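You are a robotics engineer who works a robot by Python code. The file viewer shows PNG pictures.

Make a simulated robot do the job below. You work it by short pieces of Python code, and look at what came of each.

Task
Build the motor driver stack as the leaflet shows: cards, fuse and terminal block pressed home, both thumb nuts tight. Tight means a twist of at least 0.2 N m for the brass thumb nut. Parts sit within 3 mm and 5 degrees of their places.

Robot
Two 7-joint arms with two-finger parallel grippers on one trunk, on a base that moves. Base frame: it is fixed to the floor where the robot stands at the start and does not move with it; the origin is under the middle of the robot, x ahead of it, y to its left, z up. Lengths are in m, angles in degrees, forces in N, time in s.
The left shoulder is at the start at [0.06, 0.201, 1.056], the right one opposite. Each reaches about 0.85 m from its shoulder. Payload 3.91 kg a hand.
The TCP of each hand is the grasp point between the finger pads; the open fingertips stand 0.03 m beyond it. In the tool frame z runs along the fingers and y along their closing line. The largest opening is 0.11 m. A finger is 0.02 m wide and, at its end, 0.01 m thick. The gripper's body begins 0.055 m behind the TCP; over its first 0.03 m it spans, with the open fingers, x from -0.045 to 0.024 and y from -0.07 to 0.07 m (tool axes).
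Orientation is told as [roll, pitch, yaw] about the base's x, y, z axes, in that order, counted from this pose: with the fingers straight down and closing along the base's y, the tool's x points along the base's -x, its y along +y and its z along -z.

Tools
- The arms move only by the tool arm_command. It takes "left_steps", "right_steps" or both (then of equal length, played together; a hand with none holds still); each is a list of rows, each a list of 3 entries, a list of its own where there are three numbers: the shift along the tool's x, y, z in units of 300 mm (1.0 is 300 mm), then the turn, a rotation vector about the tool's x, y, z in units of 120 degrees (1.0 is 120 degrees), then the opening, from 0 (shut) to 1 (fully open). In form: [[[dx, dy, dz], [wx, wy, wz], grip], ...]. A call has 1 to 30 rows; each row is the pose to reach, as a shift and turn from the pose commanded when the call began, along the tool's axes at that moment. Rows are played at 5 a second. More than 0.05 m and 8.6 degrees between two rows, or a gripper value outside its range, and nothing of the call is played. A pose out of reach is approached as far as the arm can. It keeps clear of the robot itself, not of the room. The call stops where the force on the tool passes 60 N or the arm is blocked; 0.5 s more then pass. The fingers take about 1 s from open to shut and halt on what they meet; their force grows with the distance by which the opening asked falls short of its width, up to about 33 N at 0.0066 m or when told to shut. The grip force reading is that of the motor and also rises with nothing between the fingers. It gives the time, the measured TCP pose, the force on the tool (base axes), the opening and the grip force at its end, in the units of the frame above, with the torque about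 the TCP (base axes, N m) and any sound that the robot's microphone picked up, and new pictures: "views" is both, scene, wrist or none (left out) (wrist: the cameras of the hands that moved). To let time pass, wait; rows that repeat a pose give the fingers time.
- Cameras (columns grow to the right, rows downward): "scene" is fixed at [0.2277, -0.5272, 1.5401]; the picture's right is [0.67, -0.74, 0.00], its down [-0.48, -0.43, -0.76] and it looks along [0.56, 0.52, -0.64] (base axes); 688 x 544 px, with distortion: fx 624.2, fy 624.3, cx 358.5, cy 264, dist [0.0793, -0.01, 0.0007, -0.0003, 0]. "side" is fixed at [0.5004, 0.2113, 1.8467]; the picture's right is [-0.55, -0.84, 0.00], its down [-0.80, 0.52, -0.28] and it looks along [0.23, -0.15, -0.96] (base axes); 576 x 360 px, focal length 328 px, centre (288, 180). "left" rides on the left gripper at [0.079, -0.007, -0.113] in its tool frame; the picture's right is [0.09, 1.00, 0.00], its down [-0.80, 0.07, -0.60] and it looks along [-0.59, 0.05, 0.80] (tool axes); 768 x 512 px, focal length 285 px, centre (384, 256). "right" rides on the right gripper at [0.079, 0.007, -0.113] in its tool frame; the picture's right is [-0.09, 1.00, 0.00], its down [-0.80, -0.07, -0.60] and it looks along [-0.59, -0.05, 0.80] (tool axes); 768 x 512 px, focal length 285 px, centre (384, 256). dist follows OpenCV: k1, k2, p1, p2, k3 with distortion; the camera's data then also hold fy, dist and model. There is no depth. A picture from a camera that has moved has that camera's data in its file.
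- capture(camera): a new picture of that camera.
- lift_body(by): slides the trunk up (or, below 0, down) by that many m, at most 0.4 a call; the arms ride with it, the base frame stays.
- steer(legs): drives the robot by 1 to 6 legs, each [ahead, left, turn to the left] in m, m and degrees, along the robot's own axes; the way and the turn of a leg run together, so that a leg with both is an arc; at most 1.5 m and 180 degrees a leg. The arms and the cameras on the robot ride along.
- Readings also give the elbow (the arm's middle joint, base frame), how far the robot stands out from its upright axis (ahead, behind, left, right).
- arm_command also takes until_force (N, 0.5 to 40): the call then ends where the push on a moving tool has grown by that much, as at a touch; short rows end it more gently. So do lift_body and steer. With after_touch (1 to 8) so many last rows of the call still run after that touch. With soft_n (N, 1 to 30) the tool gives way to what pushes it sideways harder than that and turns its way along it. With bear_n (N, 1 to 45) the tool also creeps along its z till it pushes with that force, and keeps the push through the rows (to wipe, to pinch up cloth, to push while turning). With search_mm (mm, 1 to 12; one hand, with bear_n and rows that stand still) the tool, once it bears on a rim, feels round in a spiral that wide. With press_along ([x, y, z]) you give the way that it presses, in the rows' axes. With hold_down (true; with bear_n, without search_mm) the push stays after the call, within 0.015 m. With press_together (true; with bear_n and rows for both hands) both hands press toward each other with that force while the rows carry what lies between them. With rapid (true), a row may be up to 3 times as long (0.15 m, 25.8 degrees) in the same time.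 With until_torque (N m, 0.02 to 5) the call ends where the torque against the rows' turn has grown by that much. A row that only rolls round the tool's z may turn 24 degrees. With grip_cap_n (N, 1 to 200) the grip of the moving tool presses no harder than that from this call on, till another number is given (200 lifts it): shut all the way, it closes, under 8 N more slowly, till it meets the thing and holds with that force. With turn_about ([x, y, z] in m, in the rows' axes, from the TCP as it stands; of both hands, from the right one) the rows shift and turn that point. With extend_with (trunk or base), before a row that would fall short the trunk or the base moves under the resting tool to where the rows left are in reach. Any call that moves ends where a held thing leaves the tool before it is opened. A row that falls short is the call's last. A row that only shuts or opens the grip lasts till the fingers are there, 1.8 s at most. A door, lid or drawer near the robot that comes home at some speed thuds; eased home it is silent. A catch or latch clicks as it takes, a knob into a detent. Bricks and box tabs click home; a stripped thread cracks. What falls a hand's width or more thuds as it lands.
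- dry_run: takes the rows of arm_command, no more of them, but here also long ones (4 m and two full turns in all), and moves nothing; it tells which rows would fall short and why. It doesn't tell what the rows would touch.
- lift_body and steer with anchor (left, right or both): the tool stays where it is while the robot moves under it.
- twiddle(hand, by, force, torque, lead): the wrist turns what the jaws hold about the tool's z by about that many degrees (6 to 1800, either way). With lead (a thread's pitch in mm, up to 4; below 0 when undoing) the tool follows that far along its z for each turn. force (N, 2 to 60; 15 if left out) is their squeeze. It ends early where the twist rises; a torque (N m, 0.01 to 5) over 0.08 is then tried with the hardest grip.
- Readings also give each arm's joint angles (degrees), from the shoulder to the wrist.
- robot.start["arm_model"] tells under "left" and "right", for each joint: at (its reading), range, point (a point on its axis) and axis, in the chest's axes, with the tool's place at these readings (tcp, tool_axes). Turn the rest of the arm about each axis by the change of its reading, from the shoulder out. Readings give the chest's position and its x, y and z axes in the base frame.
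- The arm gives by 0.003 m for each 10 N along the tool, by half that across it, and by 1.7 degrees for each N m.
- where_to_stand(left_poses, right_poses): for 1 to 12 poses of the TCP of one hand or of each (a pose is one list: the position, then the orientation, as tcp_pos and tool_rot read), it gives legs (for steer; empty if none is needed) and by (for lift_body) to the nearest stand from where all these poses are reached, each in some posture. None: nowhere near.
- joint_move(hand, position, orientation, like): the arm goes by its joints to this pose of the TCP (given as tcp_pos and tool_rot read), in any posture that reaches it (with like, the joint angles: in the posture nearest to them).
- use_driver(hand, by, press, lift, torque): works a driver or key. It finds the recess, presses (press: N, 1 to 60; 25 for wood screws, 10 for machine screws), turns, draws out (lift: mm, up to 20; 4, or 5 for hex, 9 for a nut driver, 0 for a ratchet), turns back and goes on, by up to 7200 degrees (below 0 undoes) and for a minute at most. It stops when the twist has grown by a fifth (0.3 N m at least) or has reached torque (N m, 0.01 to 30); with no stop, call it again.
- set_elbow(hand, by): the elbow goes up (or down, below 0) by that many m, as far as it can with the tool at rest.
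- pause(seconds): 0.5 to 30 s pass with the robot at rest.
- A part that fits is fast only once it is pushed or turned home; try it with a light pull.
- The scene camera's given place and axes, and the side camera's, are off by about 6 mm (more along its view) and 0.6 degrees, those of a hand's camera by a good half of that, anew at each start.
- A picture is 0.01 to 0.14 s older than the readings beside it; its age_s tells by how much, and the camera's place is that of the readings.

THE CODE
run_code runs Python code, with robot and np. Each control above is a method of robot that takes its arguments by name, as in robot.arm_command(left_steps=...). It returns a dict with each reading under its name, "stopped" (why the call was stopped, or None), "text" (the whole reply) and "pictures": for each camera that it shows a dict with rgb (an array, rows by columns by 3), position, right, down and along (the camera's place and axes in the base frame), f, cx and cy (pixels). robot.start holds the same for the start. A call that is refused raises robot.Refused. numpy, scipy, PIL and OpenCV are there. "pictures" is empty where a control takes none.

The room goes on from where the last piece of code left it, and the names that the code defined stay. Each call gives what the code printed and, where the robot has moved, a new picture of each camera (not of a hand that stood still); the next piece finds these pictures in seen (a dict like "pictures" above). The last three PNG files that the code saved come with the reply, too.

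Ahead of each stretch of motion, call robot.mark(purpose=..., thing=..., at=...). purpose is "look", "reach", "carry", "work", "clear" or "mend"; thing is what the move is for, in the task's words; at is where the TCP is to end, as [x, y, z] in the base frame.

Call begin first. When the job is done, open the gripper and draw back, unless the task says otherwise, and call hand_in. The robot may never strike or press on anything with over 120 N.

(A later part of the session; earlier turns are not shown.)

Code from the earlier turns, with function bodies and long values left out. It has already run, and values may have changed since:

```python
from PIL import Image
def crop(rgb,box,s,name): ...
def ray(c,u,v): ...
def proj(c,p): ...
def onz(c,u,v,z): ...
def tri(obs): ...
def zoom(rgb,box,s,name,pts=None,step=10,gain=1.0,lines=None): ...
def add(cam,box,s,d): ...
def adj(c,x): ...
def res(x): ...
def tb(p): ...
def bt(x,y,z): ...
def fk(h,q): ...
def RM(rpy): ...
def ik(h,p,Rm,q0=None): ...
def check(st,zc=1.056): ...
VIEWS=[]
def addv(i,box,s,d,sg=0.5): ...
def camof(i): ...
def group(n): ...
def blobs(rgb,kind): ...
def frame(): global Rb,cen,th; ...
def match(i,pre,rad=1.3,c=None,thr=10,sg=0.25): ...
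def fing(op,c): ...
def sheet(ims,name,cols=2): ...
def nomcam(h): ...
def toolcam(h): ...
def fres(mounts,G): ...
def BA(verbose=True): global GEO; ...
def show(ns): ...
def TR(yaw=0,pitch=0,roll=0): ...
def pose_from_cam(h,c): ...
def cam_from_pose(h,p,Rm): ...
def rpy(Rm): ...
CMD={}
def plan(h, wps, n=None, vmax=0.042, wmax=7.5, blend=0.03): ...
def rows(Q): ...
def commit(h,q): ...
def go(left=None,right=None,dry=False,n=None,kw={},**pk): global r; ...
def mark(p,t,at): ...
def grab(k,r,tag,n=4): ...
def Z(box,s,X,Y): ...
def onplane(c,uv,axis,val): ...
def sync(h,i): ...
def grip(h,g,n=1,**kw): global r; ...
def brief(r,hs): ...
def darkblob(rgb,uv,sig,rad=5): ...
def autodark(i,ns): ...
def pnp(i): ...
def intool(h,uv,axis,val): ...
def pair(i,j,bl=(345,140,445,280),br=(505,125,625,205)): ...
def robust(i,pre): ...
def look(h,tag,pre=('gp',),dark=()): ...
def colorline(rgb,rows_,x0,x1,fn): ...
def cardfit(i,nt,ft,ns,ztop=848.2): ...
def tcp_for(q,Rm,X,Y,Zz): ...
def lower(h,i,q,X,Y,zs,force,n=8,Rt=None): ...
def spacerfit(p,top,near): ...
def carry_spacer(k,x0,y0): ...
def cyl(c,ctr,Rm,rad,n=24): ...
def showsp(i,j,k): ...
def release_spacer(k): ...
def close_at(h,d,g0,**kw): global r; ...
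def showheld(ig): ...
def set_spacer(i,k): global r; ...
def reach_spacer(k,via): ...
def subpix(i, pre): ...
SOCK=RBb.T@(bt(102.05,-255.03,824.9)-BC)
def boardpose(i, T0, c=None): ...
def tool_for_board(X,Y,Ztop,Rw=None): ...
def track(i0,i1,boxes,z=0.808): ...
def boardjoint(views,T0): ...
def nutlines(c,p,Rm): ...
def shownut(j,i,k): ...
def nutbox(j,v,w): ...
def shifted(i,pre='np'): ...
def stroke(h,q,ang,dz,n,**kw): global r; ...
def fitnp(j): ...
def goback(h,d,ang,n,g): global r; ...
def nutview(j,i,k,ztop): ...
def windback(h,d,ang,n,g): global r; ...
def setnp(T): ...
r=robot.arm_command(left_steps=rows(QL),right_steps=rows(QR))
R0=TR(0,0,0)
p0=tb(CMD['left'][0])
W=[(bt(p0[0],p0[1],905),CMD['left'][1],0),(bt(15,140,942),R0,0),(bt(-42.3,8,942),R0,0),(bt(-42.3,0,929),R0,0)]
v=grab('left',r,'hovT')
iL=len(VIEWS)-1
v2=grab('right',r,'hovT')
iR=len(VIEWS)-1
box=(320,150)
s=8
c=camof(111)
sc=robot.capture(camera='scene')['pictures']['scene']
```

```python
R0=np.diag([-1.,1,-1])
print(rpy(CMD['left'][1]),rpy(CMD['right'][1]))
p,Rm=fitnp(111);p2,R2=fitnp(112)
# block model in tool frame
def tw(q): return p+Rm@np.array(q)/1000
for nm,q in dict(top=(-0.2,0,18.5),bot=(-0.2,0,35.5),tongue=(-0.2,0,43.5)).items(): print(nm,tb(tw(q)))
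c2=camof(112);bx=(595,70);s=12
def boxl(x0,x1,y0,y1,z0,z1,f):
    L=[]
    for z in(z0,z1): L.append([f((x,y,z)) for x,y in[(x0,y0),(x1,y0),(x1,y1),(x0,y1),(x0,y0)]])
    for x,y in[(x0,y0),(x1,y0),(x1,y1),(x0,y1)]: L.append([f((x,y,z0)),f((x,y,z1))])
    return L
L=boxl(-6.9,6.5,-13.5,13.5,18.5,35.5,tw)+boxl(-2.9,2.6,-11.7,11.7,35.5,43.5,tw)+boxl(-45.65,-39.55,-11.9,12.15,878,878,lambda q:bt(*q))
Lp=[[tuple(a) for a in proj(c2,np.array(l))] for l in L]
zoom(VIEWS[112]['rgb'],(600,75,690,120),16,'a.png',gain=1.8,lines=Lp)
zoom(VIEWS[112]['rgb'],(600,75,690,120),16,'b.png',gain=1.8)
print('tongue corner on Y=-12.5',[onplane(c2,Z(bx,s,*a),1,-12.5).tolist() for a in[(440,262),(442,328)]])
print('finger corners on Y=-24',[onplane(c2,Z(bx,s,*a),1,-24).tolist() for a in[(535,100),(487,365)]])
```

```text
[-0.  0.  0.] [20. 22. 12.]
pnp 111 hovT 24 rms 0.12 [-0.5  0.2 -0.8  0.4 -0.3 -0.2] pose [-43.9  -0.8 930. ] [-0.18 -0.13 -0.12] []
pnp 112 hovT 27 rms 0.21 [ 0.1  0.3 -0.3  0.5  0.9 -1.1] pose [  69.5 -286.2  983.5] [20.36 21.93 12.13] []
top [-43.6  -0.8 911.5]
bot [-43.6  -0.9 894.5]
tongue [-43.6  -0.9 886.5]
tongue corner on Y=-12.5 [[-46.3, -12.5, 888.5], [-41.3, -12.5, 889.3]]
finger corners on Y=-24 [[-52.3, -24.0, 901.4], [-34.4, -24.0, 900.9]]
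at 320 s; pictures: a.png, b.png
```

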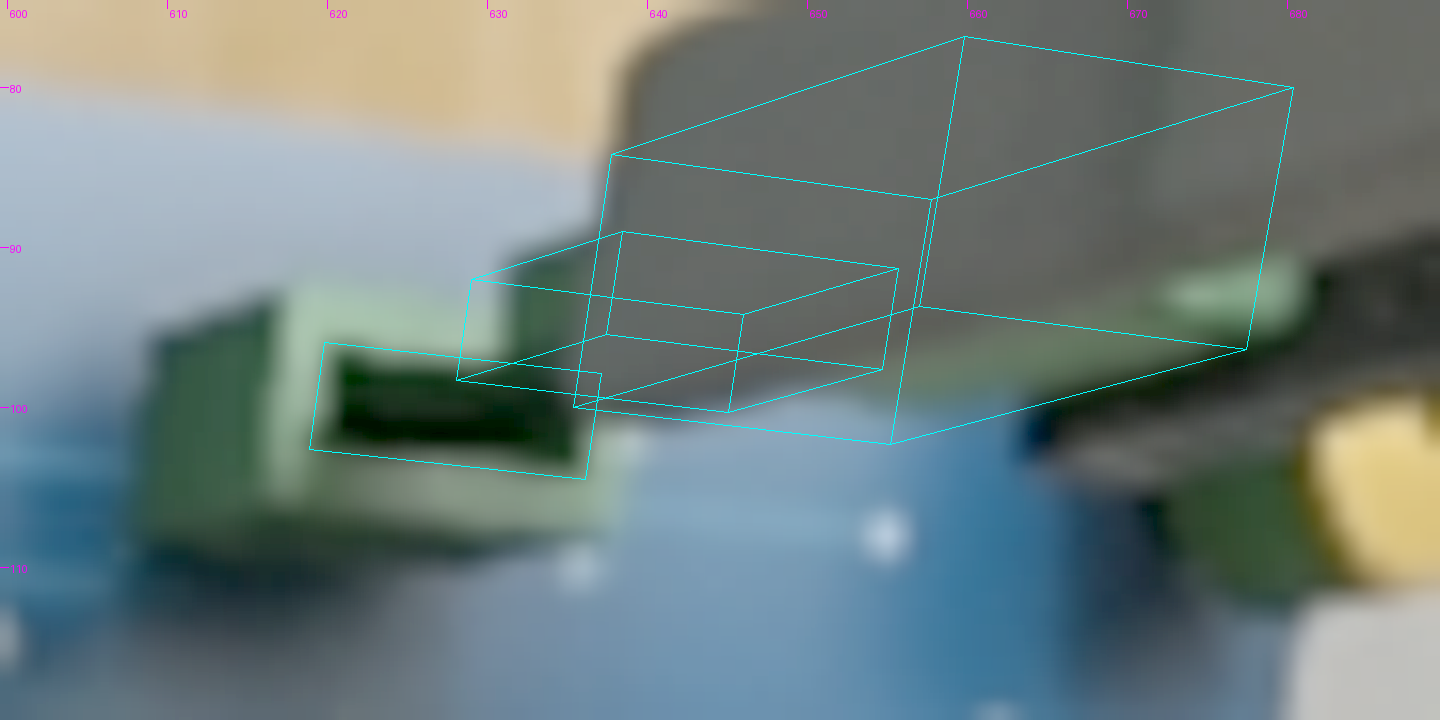

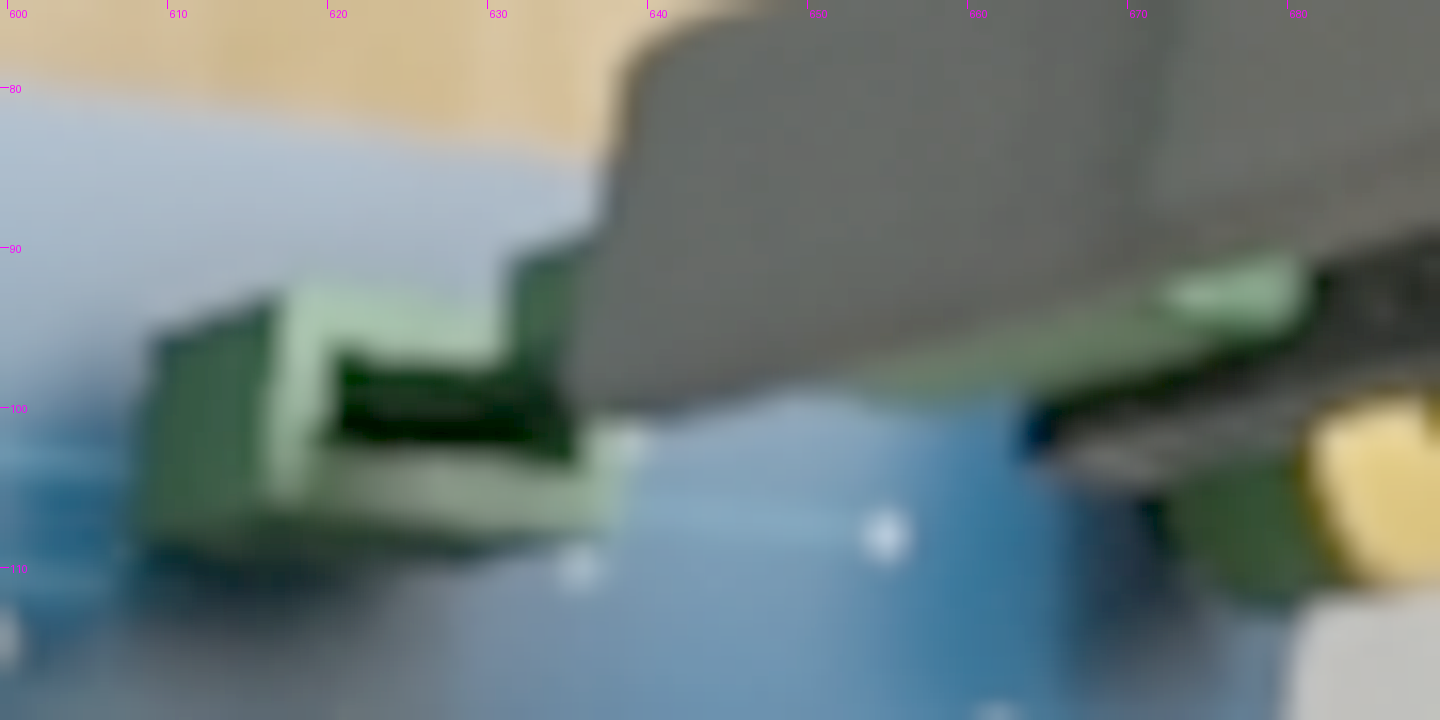

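```python
v=grab('right',r,'hovT2',n=12);v['d']=VIEWS[112]['d'].copy();j=len(VIEWS)-1
img=v['rgb'].astype(float)
zoom(v['rgb'],(600,75,690,120),16,'a.png',gain=1.0)
from scipy.ndimage import map_coordinates as mc
def prof(Ps):
    uv=proj(c2,np.array(Ps));return np.stack([mc(img[...,k],[uv[:,1],uv[:,0]],order=1) for k in range(3)],1)
np.set_printoptions(linewidth=200,suppress=True)
Xs=np.arange(-50,-34,0.5)
print('X',Xs)
def show(nm,Y,Zz): 
    P=prof([bt(x,Y,Zz) for x in Xs]);print(nm,Y,Zz,'G',np.round(P[:,1]).astype(int).tolist())
    return P
show('sock',-6,878);show('sock',-9,878)
for z in(890,891,892): show('tongue',-12.5,z)
for z in(898,901,904,907,910): 
    P=show('back',12.7,z);print('     G-B',np.round(P[:,1]-P[:,2]).astype(int).tolist())
Zs=np.arange(884,896,0.5)
print(Zs);print(np.round(prof([bt(-45.2,-12.5,z) for z in Zs])[:,1]))
Zs=np.arange(906,918,0.5)
print(Zs);print(np.round(prof([bt(-40,12.7,z) for z in Zs])[:,1]))
print(tb(c2['position']))
```

```text
X [-50.  -49.5 -49.  -48.5 -48.  -47.5 -47.  -46.5 -46.  -45.5 -45.  -44.5 -44.  -43.5 -43.  -42.5 -42.  -41.5 -41.  -40.5 -40.  -39.5 -39.  -38.5 -38.  -37.5 -37.  -36.5 -36.  -35.5 -35.  -34.5]
sock -6 878 G [138, 140, 145, 149, 153, 155, 157, 149, 138, 105, 73, 42, 22, 18, 15, 13, 8, 4, 6, 10, 27, 44, 58, 66, 69, 67, 62, 51, 38, 29, 22, 21]
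sock -9 878 G [137, 139, 145, 152, 156, 160, 157, 144, 117, 86, 53, 33, 18, 18, 17, 14, 11, 7, 8, 15, 27, 41, 50, 56, 57, 56, 52, 46, 36, 29, 23, 21]
tongue -12.5 890 G [150, 149, 149, 145, 137, 113, 85, 62, 46, 44, 44, 45, 46, 47, 46, 45, 41, 35, 28, 23, 18, 15, 12, 9, 7, 6, 7, 12, 30, 51, 74, 89]
tongue -12.5 891 G [152, 153, 151, 147, 132, 114, 87, 63, 46, 41, 43, 44, 45, 45, 45, 44, 40, 35, 31, 26, 21, 16, 13, 11, 9, 8, 9, 10, 17, 29, 52, 73]
tongue -12.5 892 G [146, 146, 146, 140, 131, 107, 85, 61, 50, 43, 45, 45, 46, 46, 46, 45, 44, 40, 37, 34, 30, 27, 21, 15, 12, 11, 11, 12, 14, 21, 33, 56]
back 12.7 898 G [52, 51, 51, 50, 50, 50, 50, 51, 50, 50, 49, 48, 46, 46, 47, 50, 54, 59, 63, 66, 67, 68, 67, 68, 69, 72, 74, 76, 77, 77, 76, 76]
     G-B [3, 3, 3, 3, 3, 3, 3, 3, 3, 3, 4, 4, 4, 4, 5, 7, 9, 11, 13, 16, 16, 15, 8, 0, -9, -19, -28, -34, -38, -39, -40, -41]
back 12.7 901 G [50, 50, 49, 49, 48, 48, 49, 49, 50, 50, 49, 48, 47, 47, 47, 50, 54, 59, 63, 66, 66, 66, 61, 56, 49, 44, 40, 37, 35, 36, 38, 41]
     G-B [3, 3, 2, 3, 3, 3, 3, 3, 3, 4, 4, 4, 5, 5, 5, 7, 9, 12, 15, 17, 18, 19, 16, 12, 6, -1, -8, -14, -19, -22, -25, -27]
back 12.7 904 G [44, 44, 43, 43, 43, 44, 44, 44, 43, 42, 42, 42, 42, 43, 45, 49, 52, 57, 60, 64, 65, 65, 60, 54, 43, 31, 18, 12, 8, 11, 15, 21]
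     G-B [4, 4, 4, 3, 3, 3, 3, 4, 4, 3, 3, 4, 4, 5, 6, 7, 9, 12, 15, 18, 20, 21, 20, 18, 15, 12, 9, 7, 5, 4, 4, 3]
back 12.7 907 G [53, 53, 53, 53, 54, 54, 53, 51, 50, 47, 45, 42, 42, 43, 46, 52, 60, 67, 70, 62, 59, 60, 59, 56, 46, 35, 21, 12, 6, 9, 14, 21]
     G-B [4, 4, 4, 3, 4, 4, 3, 3, 3, 4, 4, 4, 5, 6, 8, 11, 13, 16, 18, 19, 20, 21, 20, 19, 16, 13, 10, 7, 5, 4, 3, 3]
back 12.7 910 G [55, 55, 55, 55, 55, 56, 55, 54, 52, 50, 48, 46, 46, 48, 49, 51, 61, 77, 98, 108, 111, 93, 72, 51, 37, 26, 15, 10, 6, 8, 12, 18]
     G-B [5, 4, 4, 4, 4, 5, 4, 4, 4, 5, 5, 5, 6, 7, 9, 12, 16, 21, 26, 28, 30, 28, 25, 21, 17, 13, 9, 7, 4, 3, 2, 2]
[884.  884.5 885.  885.5 886.  886.5 887.  887.5 888.  888.5 889.  889.5 890.  890.5 891.  891.5 892.  892.5 893.  893.5 894.  894.5 895.  895.5]
[151. 150. 147. 146. 145. 145. 143. 138. 113.  86.  63.  47.  43.  42.  42.  43.  44.  46.  48.  50.  51.  52.  53.  53.]
[906.  906.5 907.  907.5 908.  908.5 909.  909.5 910.  910.5 911.  911.5 912.  912.5 913.  913.5 914.  914.5 915.  915.5 916.  916.5 917.  917.5]
[ 60.  59.  59.  66.  77.  93. 101. 107. 111. 116. 115. 116. 111.  98.  79.  49.  29.  20.  19.  20.  21.  21.  22.  22.]
[  47.6 -324.6 1104.4]
at 320 s; pictures: a.png
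```

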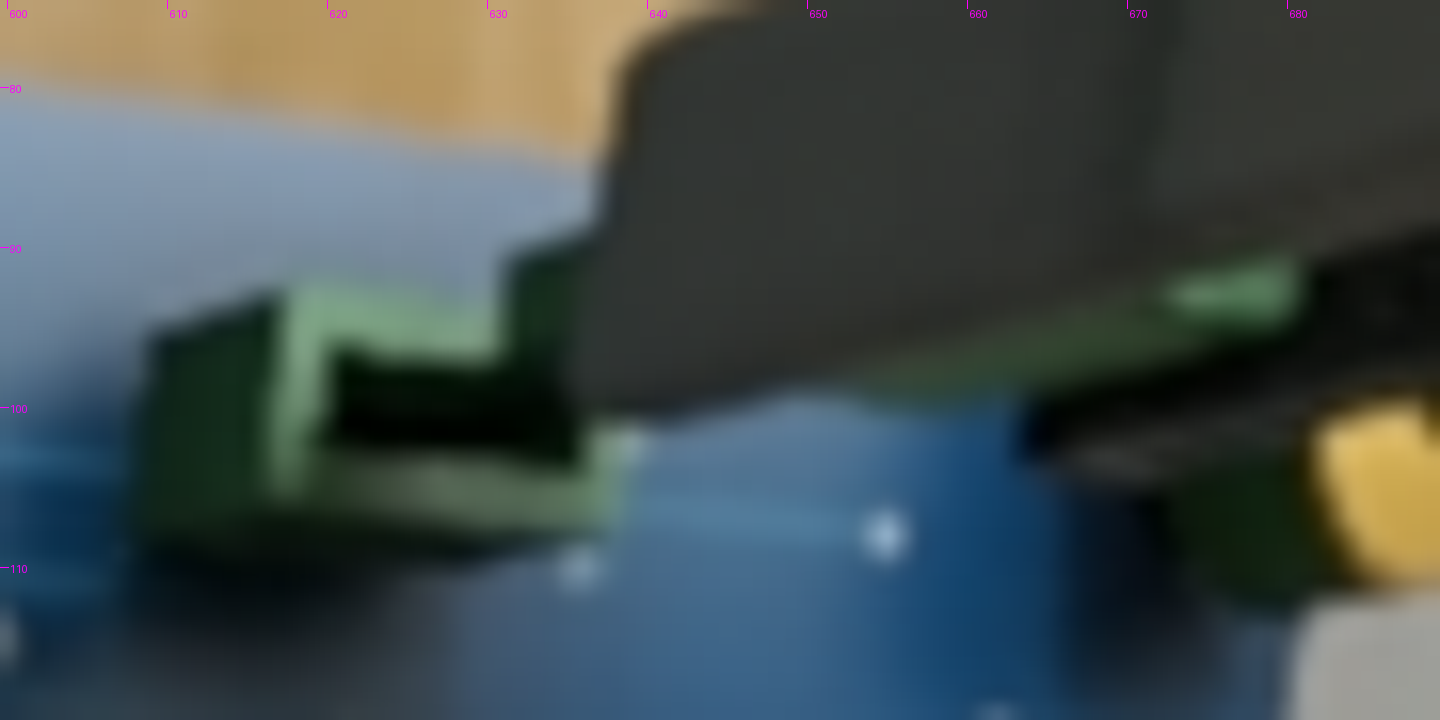

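```python
qT=(0.7,0,41.7)
mark('carry','terminal block',bt(-42,0,912))
lower('left',111,qT,-42.55,0.12,[885.5,869.0],8,n=9,Rt=TR(0.1,0,0))
v=grab('left',r,'inT');iL=len(VIEWS)-1
v2=grab('right',r,'inT');iR=len(VIEWS)-1
p,Rm=fitnp(iL);print('tongue',tb(p+Rm@np.array(qT)/1000))
zoom(v['rgb'],(320,150,450,260),8,'a.png',gain=1.3)
zoom(v2['rgb'],(595,75,685,120),16,'b.png',gain=1.5)
```

```text
left tcp [-40.7   0.8 911.7] [0.   0.   0.23] cmd [-41.9   0.1 910.7] F [-1.3  1.6  4.5] T [-0.01 -0.    0.06] open 0.0267 grip 33.0
  t 321.9 stopped: None ["left joints allow a turn about the tool's z of: [250.0, -190.0]", 'heard: snap']
pnp 114 inT 25 rms 0.18 [-1.1  0.3 -0.2  0.3 -0.3 -0.8] pose [-41.8  -0.  911.7] [-0.11  0.02  0.34] []
tongue [-42.5  -0.1 870. ]
at 322 s; pictures: scene, left, side, a.png, b.png
```

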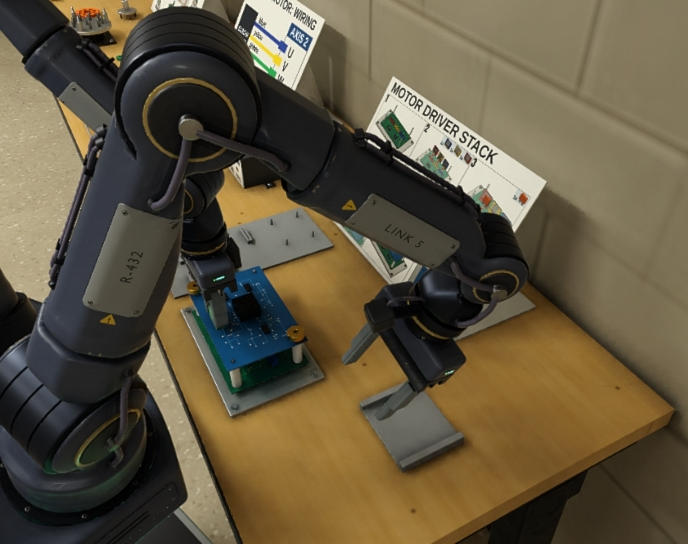

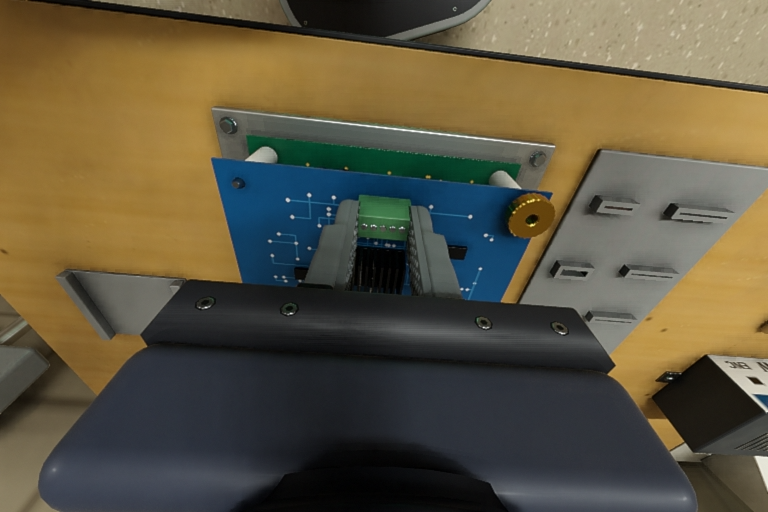

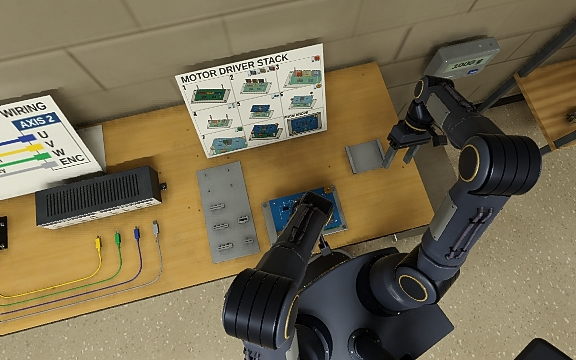

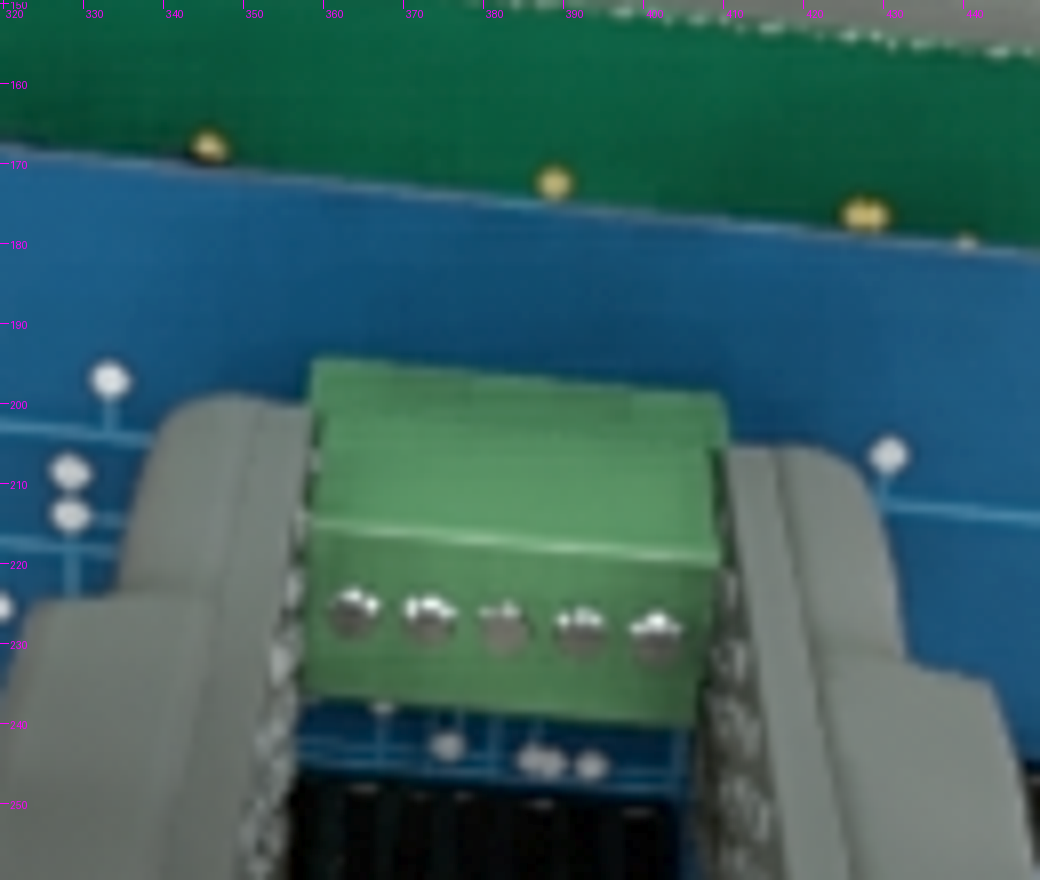

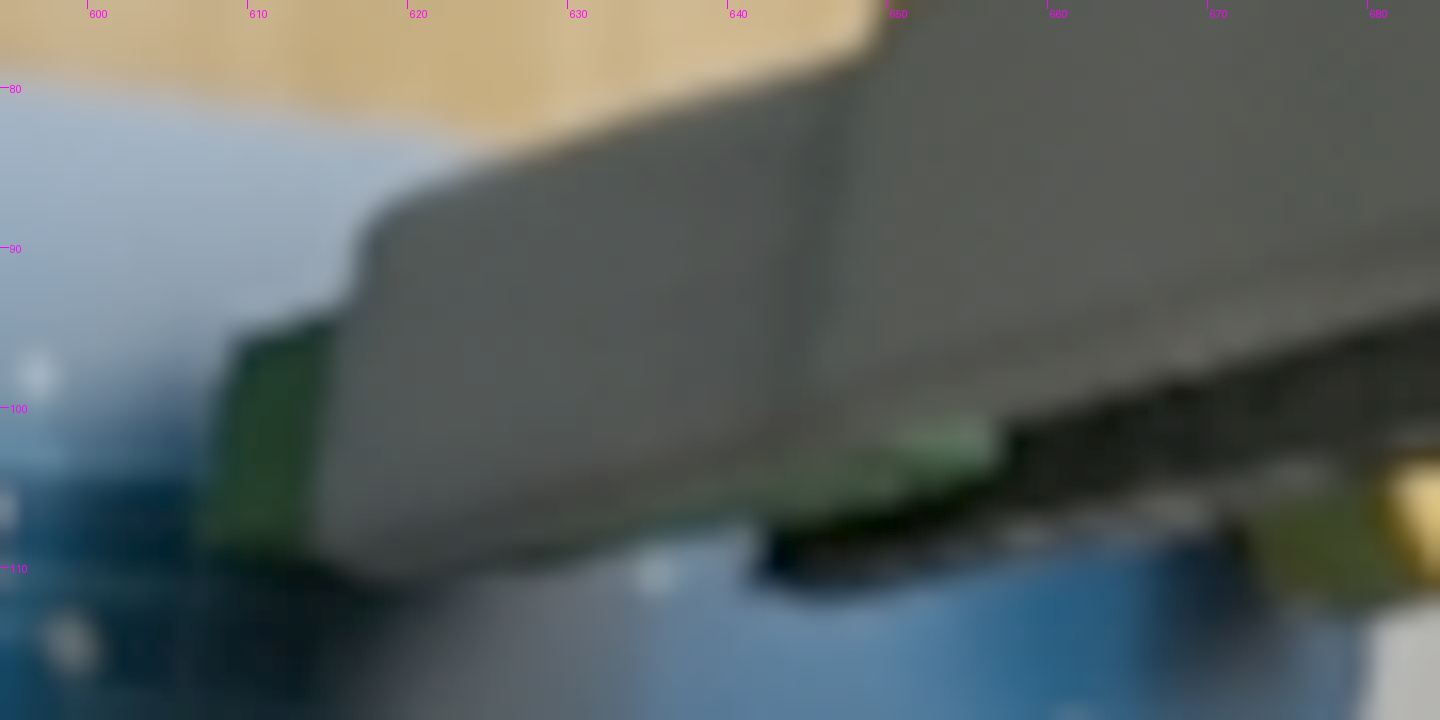

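```python
mark('clear','terminal block',bt(-45,190,1000))
pc=tb(CMD['left'][0]);Rc=CMD['left'][1]
go(left=[(bt(pc[0],pc[1],pc[2]+1.5),Rc,0.45)],n=2)
```

```text
left tcp [-40.4   1.  912.2] [-0.2   0.1   0.33] cmd [-41.9   0.1 912.2] F [-0.7  0.1  0.6] T [-0.06 -0.01  0.  ] open 0.0499 grip 0.0
  t 323.6 stopped: None ["left joints allow a turn about the tool's z of: [250.0, -190.0]"]
at 324 s; pictures: scene, left, side
```

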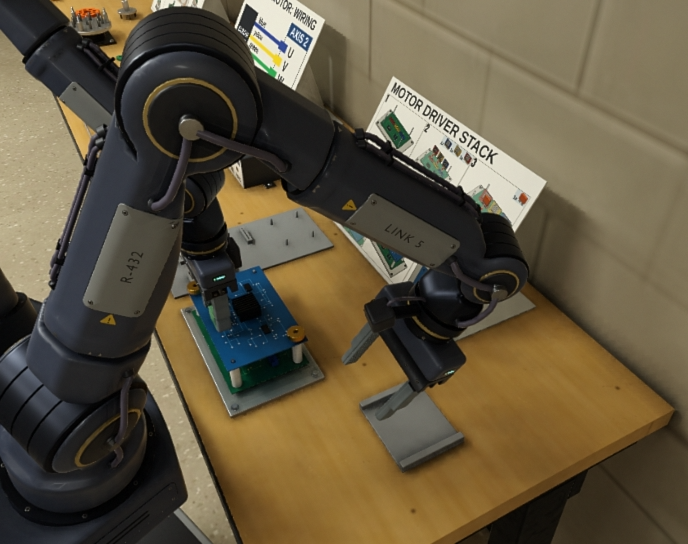

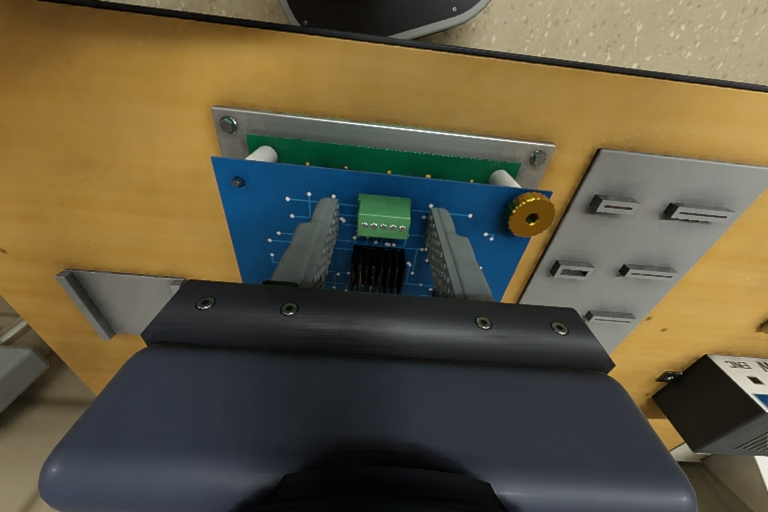

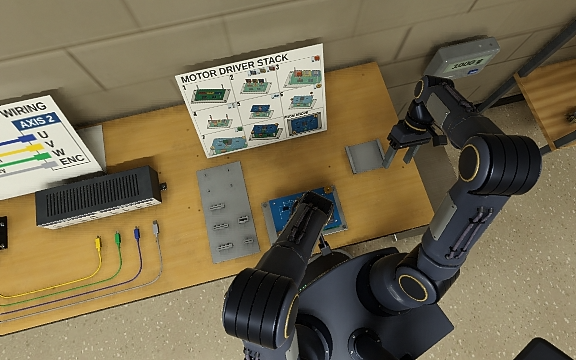

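```python
v=grab('left',r,'relT');print(len(VIEWS)-1)
Wp=[(bt(pc[0],pc[1],965),Rc,0.5),(bt(-30,190,1000),TR(0,0,0),0.6)]
go(left=Wp,dry=True)
mark('clear','terminal block',bt(-30,190,1000))
go(left=Wp)
v=grab('left',r,'end',n=8);iL=len(VIEWS)-1
v2=grab('right',r,'end',n=8);iR=len(VIEWS)-1
v3=grab('scene',r,'end',n=8);iS=len(VIEWS)-1
print(iL,iR,iS)
zoom(v2['rgb'],(465,60,700,230),6,'a.png',gain=1.3,step=20)
zoom(v3['rgb'],(170,250,340,425),7,'b.png',gain=1.3,step=20)
zoom(v['rgb'],(60,100,340,320),5,'c.png',gain=1.3,step=20)
```

```text
116
8 every row is in reach
left tcp [-29.8 190.  998.5] [-0.2  -0.1   0.03] cmd [ -30.  190. 1000.] F [-0.  -0.2 -0.5] T [-0.01  0.02 -0.03] open 0.0662 grip 0.2
  t 325.5 stopped: None ["left joints allow a turn about the tool's z of: [200.0, -240.0]"]
117 118 119
at 326 s; pictures: scene, left, side, a.png, b.png, c.png
```

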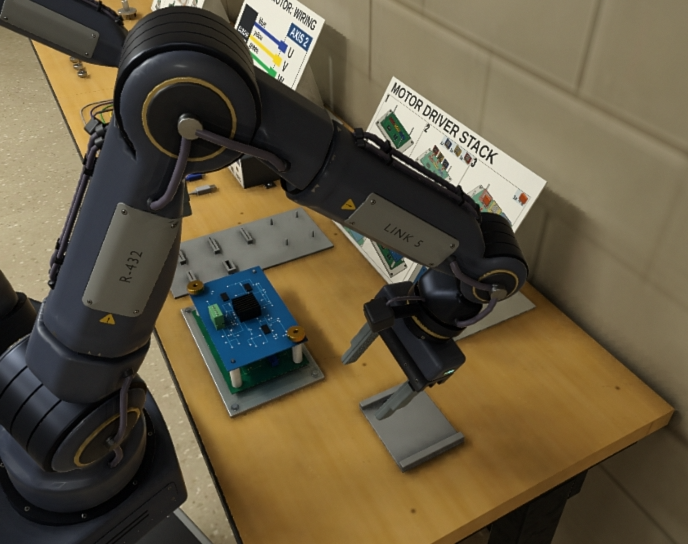

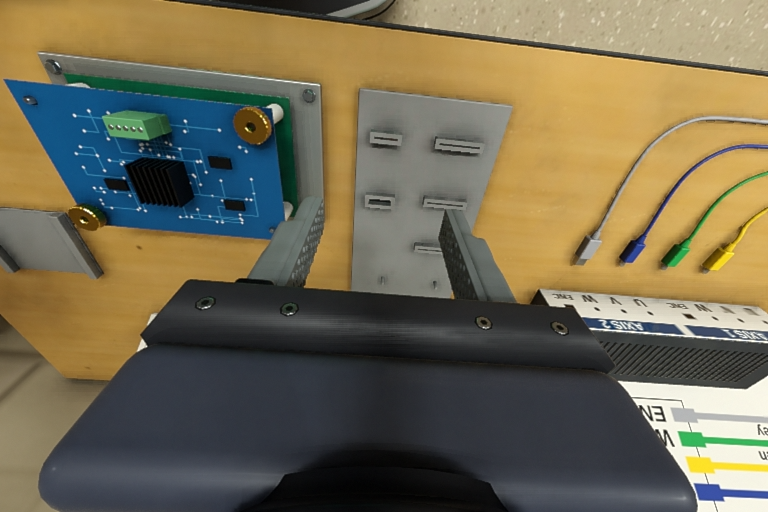

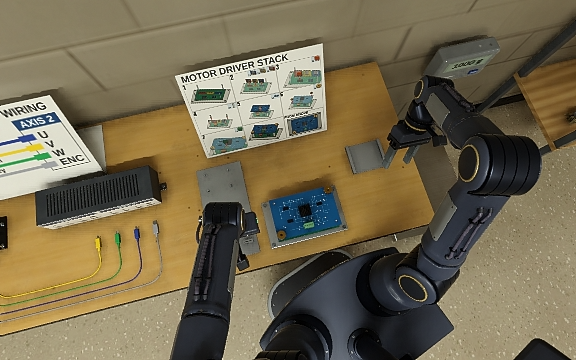

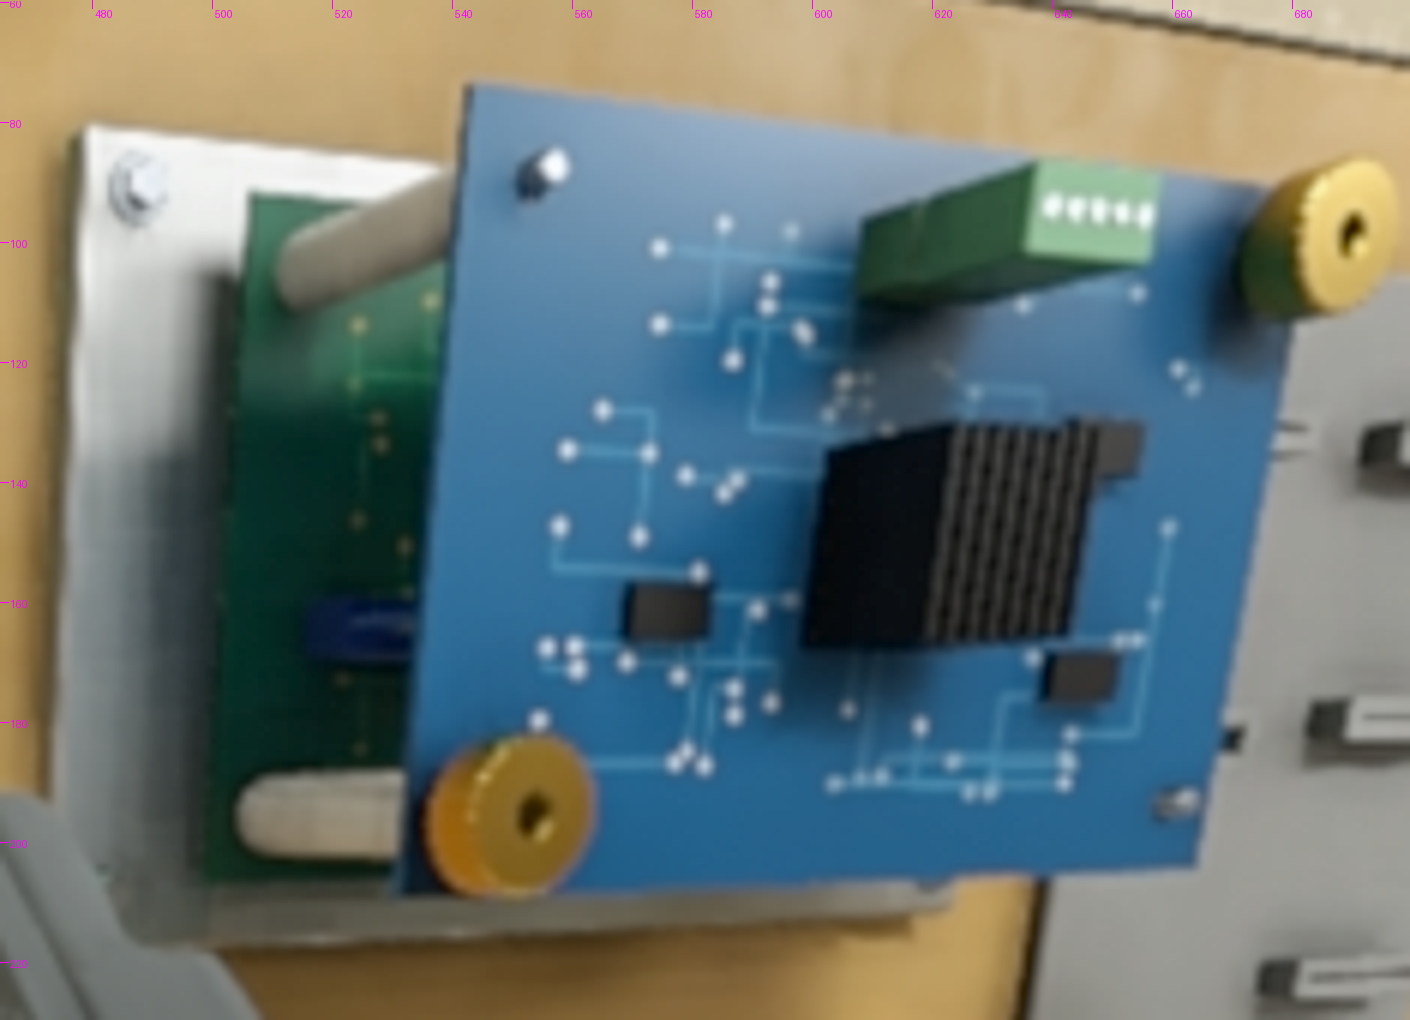

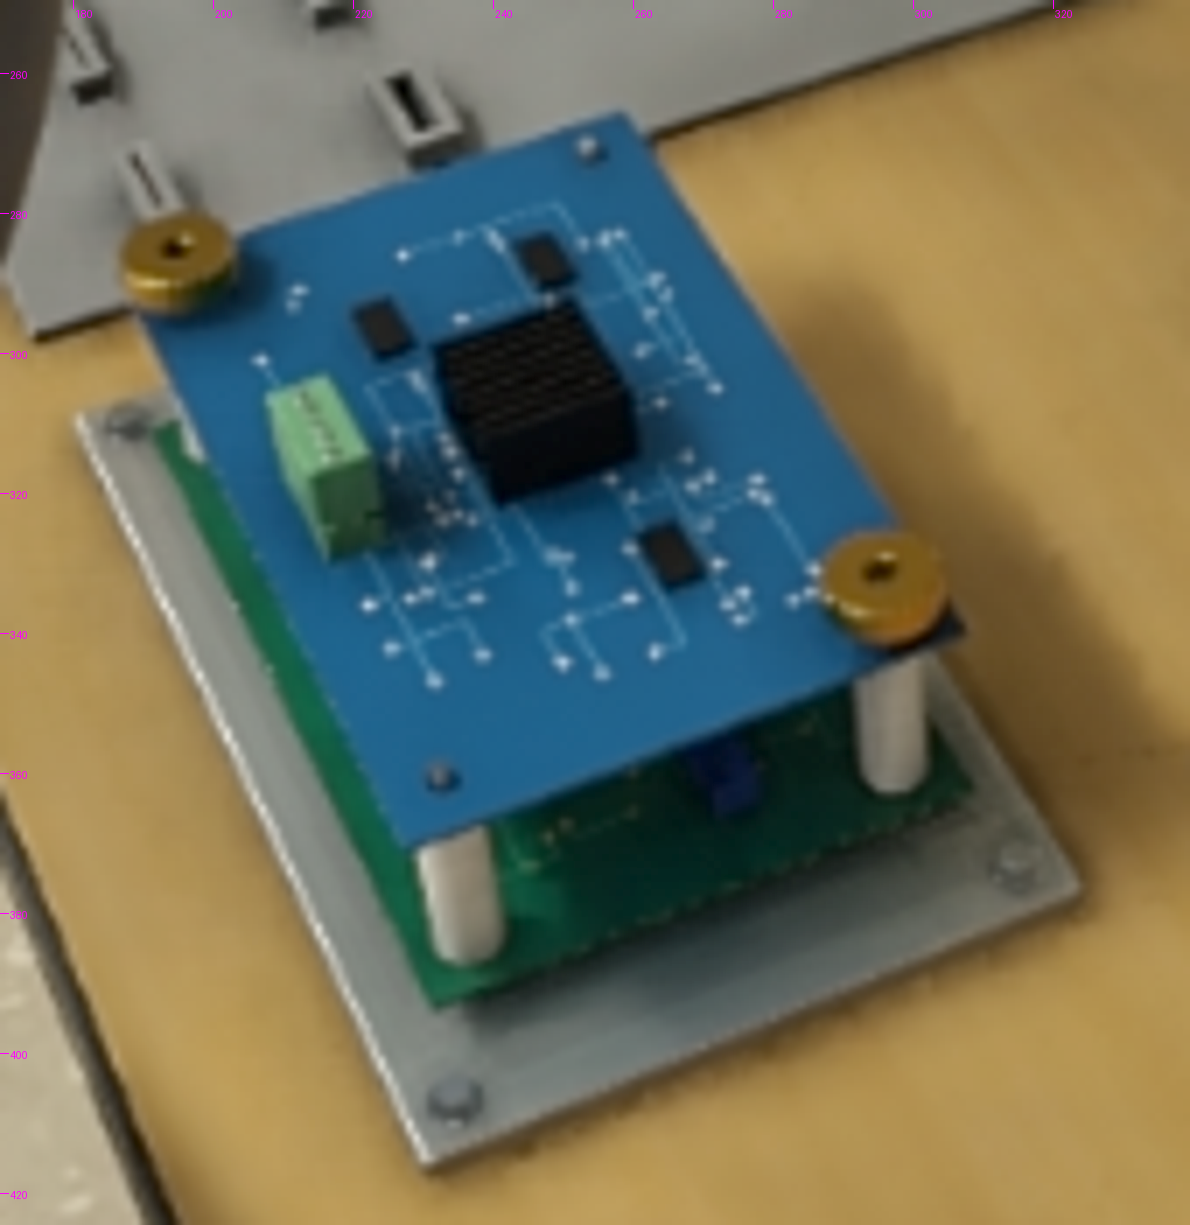

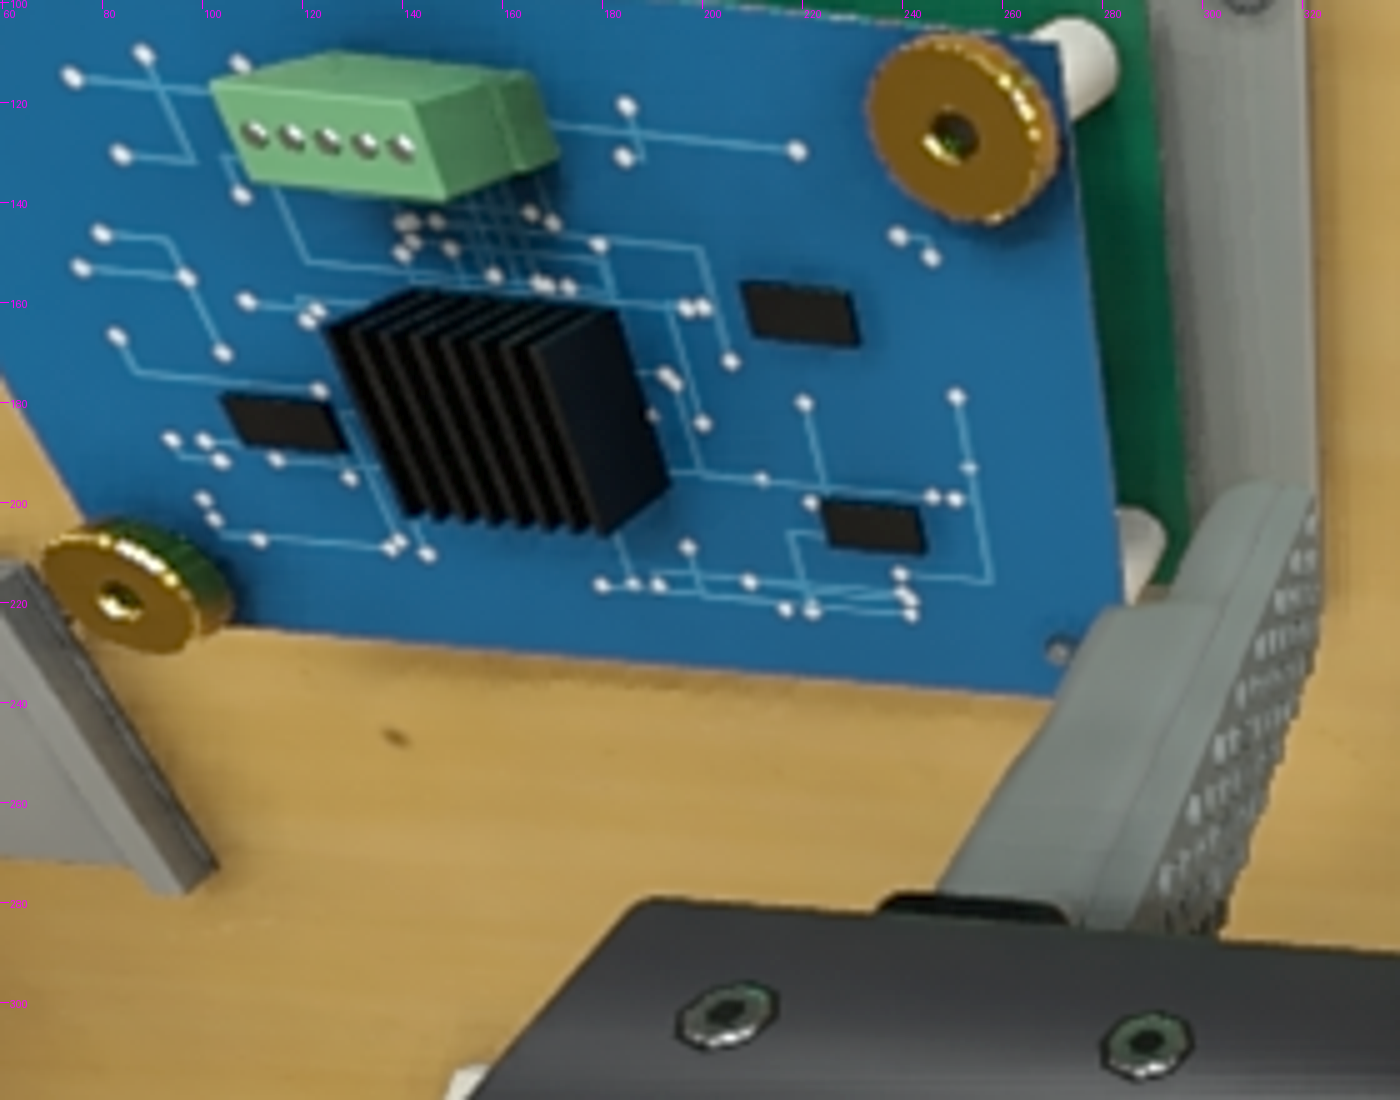

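```python
fitnp(117);fitnp(118)
cl,cr=camof(117),camof(118)
def tri2(a,b):
    o1,o2=cl['position'],cr['position'];d1,d2=ray(cl,*a),ray(cr,*b)
    t=np.linalg.lstsq(np.stack([d1,-d2],1),o2-o1,rcond=None)[0]
    A,B=o1+t[0]*d1,o2+t[1]*d2
    return tb((A+B)/2),round(float(np.linalg.norm(A-B)*1000),1)
bl=lambda X,Y:Z((60,100),5,X,Y);br=lambda X,Y:Z((465,60),6,X,Y)
for nm,a,b in[('block FR',(211,85),(1034,162)),('block FL',(413,100),(1162,175)),('block BL',(443,202),(1151,265)),('block BR',(250,180),(1026,256)),('nut FL',(953,137),(1354,236)),('nut BR',(120,601),(535,817))]:
    print(nm,tri2(bl(*a),br(*b)))
acc=np.mean([robot.capture(camera='side')['pictures']['side']['rgb'].astype(float) for _ in range(10)],0).astype(np.uint8)
zoom(acc,(170,38,350,255),6,'a.png',step=20)
print([ (i,v['cam'],v['tag']) for i,v in enumerate(VIEWS[:14])])
```

```text
pnp 117 end 30 rms 0.16 [-1.3 -1.  -0.6  0.1 -1.7 -1.4] pose [-30.1 189.7 999.6] [-0.08 -0.06  0.21] []
pnp 118 end 25 rms 0.15 [ 0.1  0.  -0.3  0.4  1.2 -0.6] pose [  69.  -285.8  983.7] [20.37 21.91 12.1 ] []
block FR (array([-48.7, -13.9, 894.5]), 0.1)
block FL (array([-49.4,  14.3, 894.7]), 0.5)
block BL (array([-35.8,  13.8, 895.6]), 0.1)
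block BR (array([-35.6, -13.7, 895.1]), 0.8)
nut FL (array([-49.2,  85.1, 882.4]), 0.2)
nut BR (array([ 49.3, -85. , 882.1]), 0.2)
[(0, 'left', 'start'), (1, 'right', 'start'), (2, 'left', 'drv'), (3, 'right', 'drv'), (4, 'scene', 'start'), (5, 'side', 'start'), (6, 'left', 'hovB'), (7, 'right', 'park'), (8, 'left', 'gripB'), (9, 'left', 'hovSlotB'), (10, 'right', 'hovSlotB'), (11, 'left', 'touchB'), (12, 'right', 'touchB'), (13, 'left', 'pressB')]
at 326 s; pictures: a.png
```

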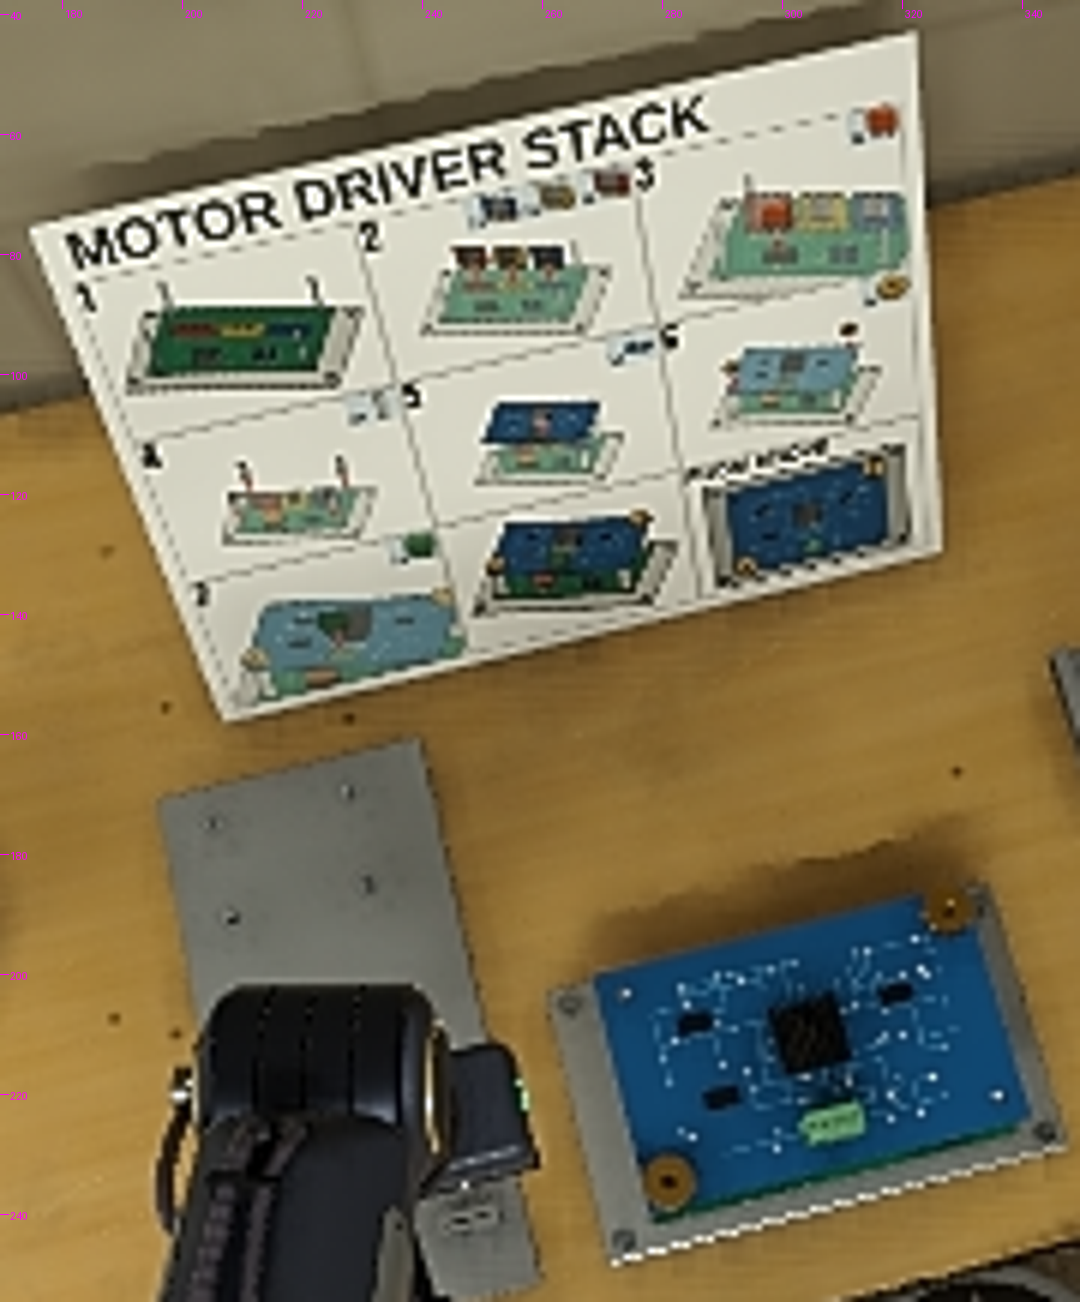

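Request:
hand_in()

```text
Handed in.
```

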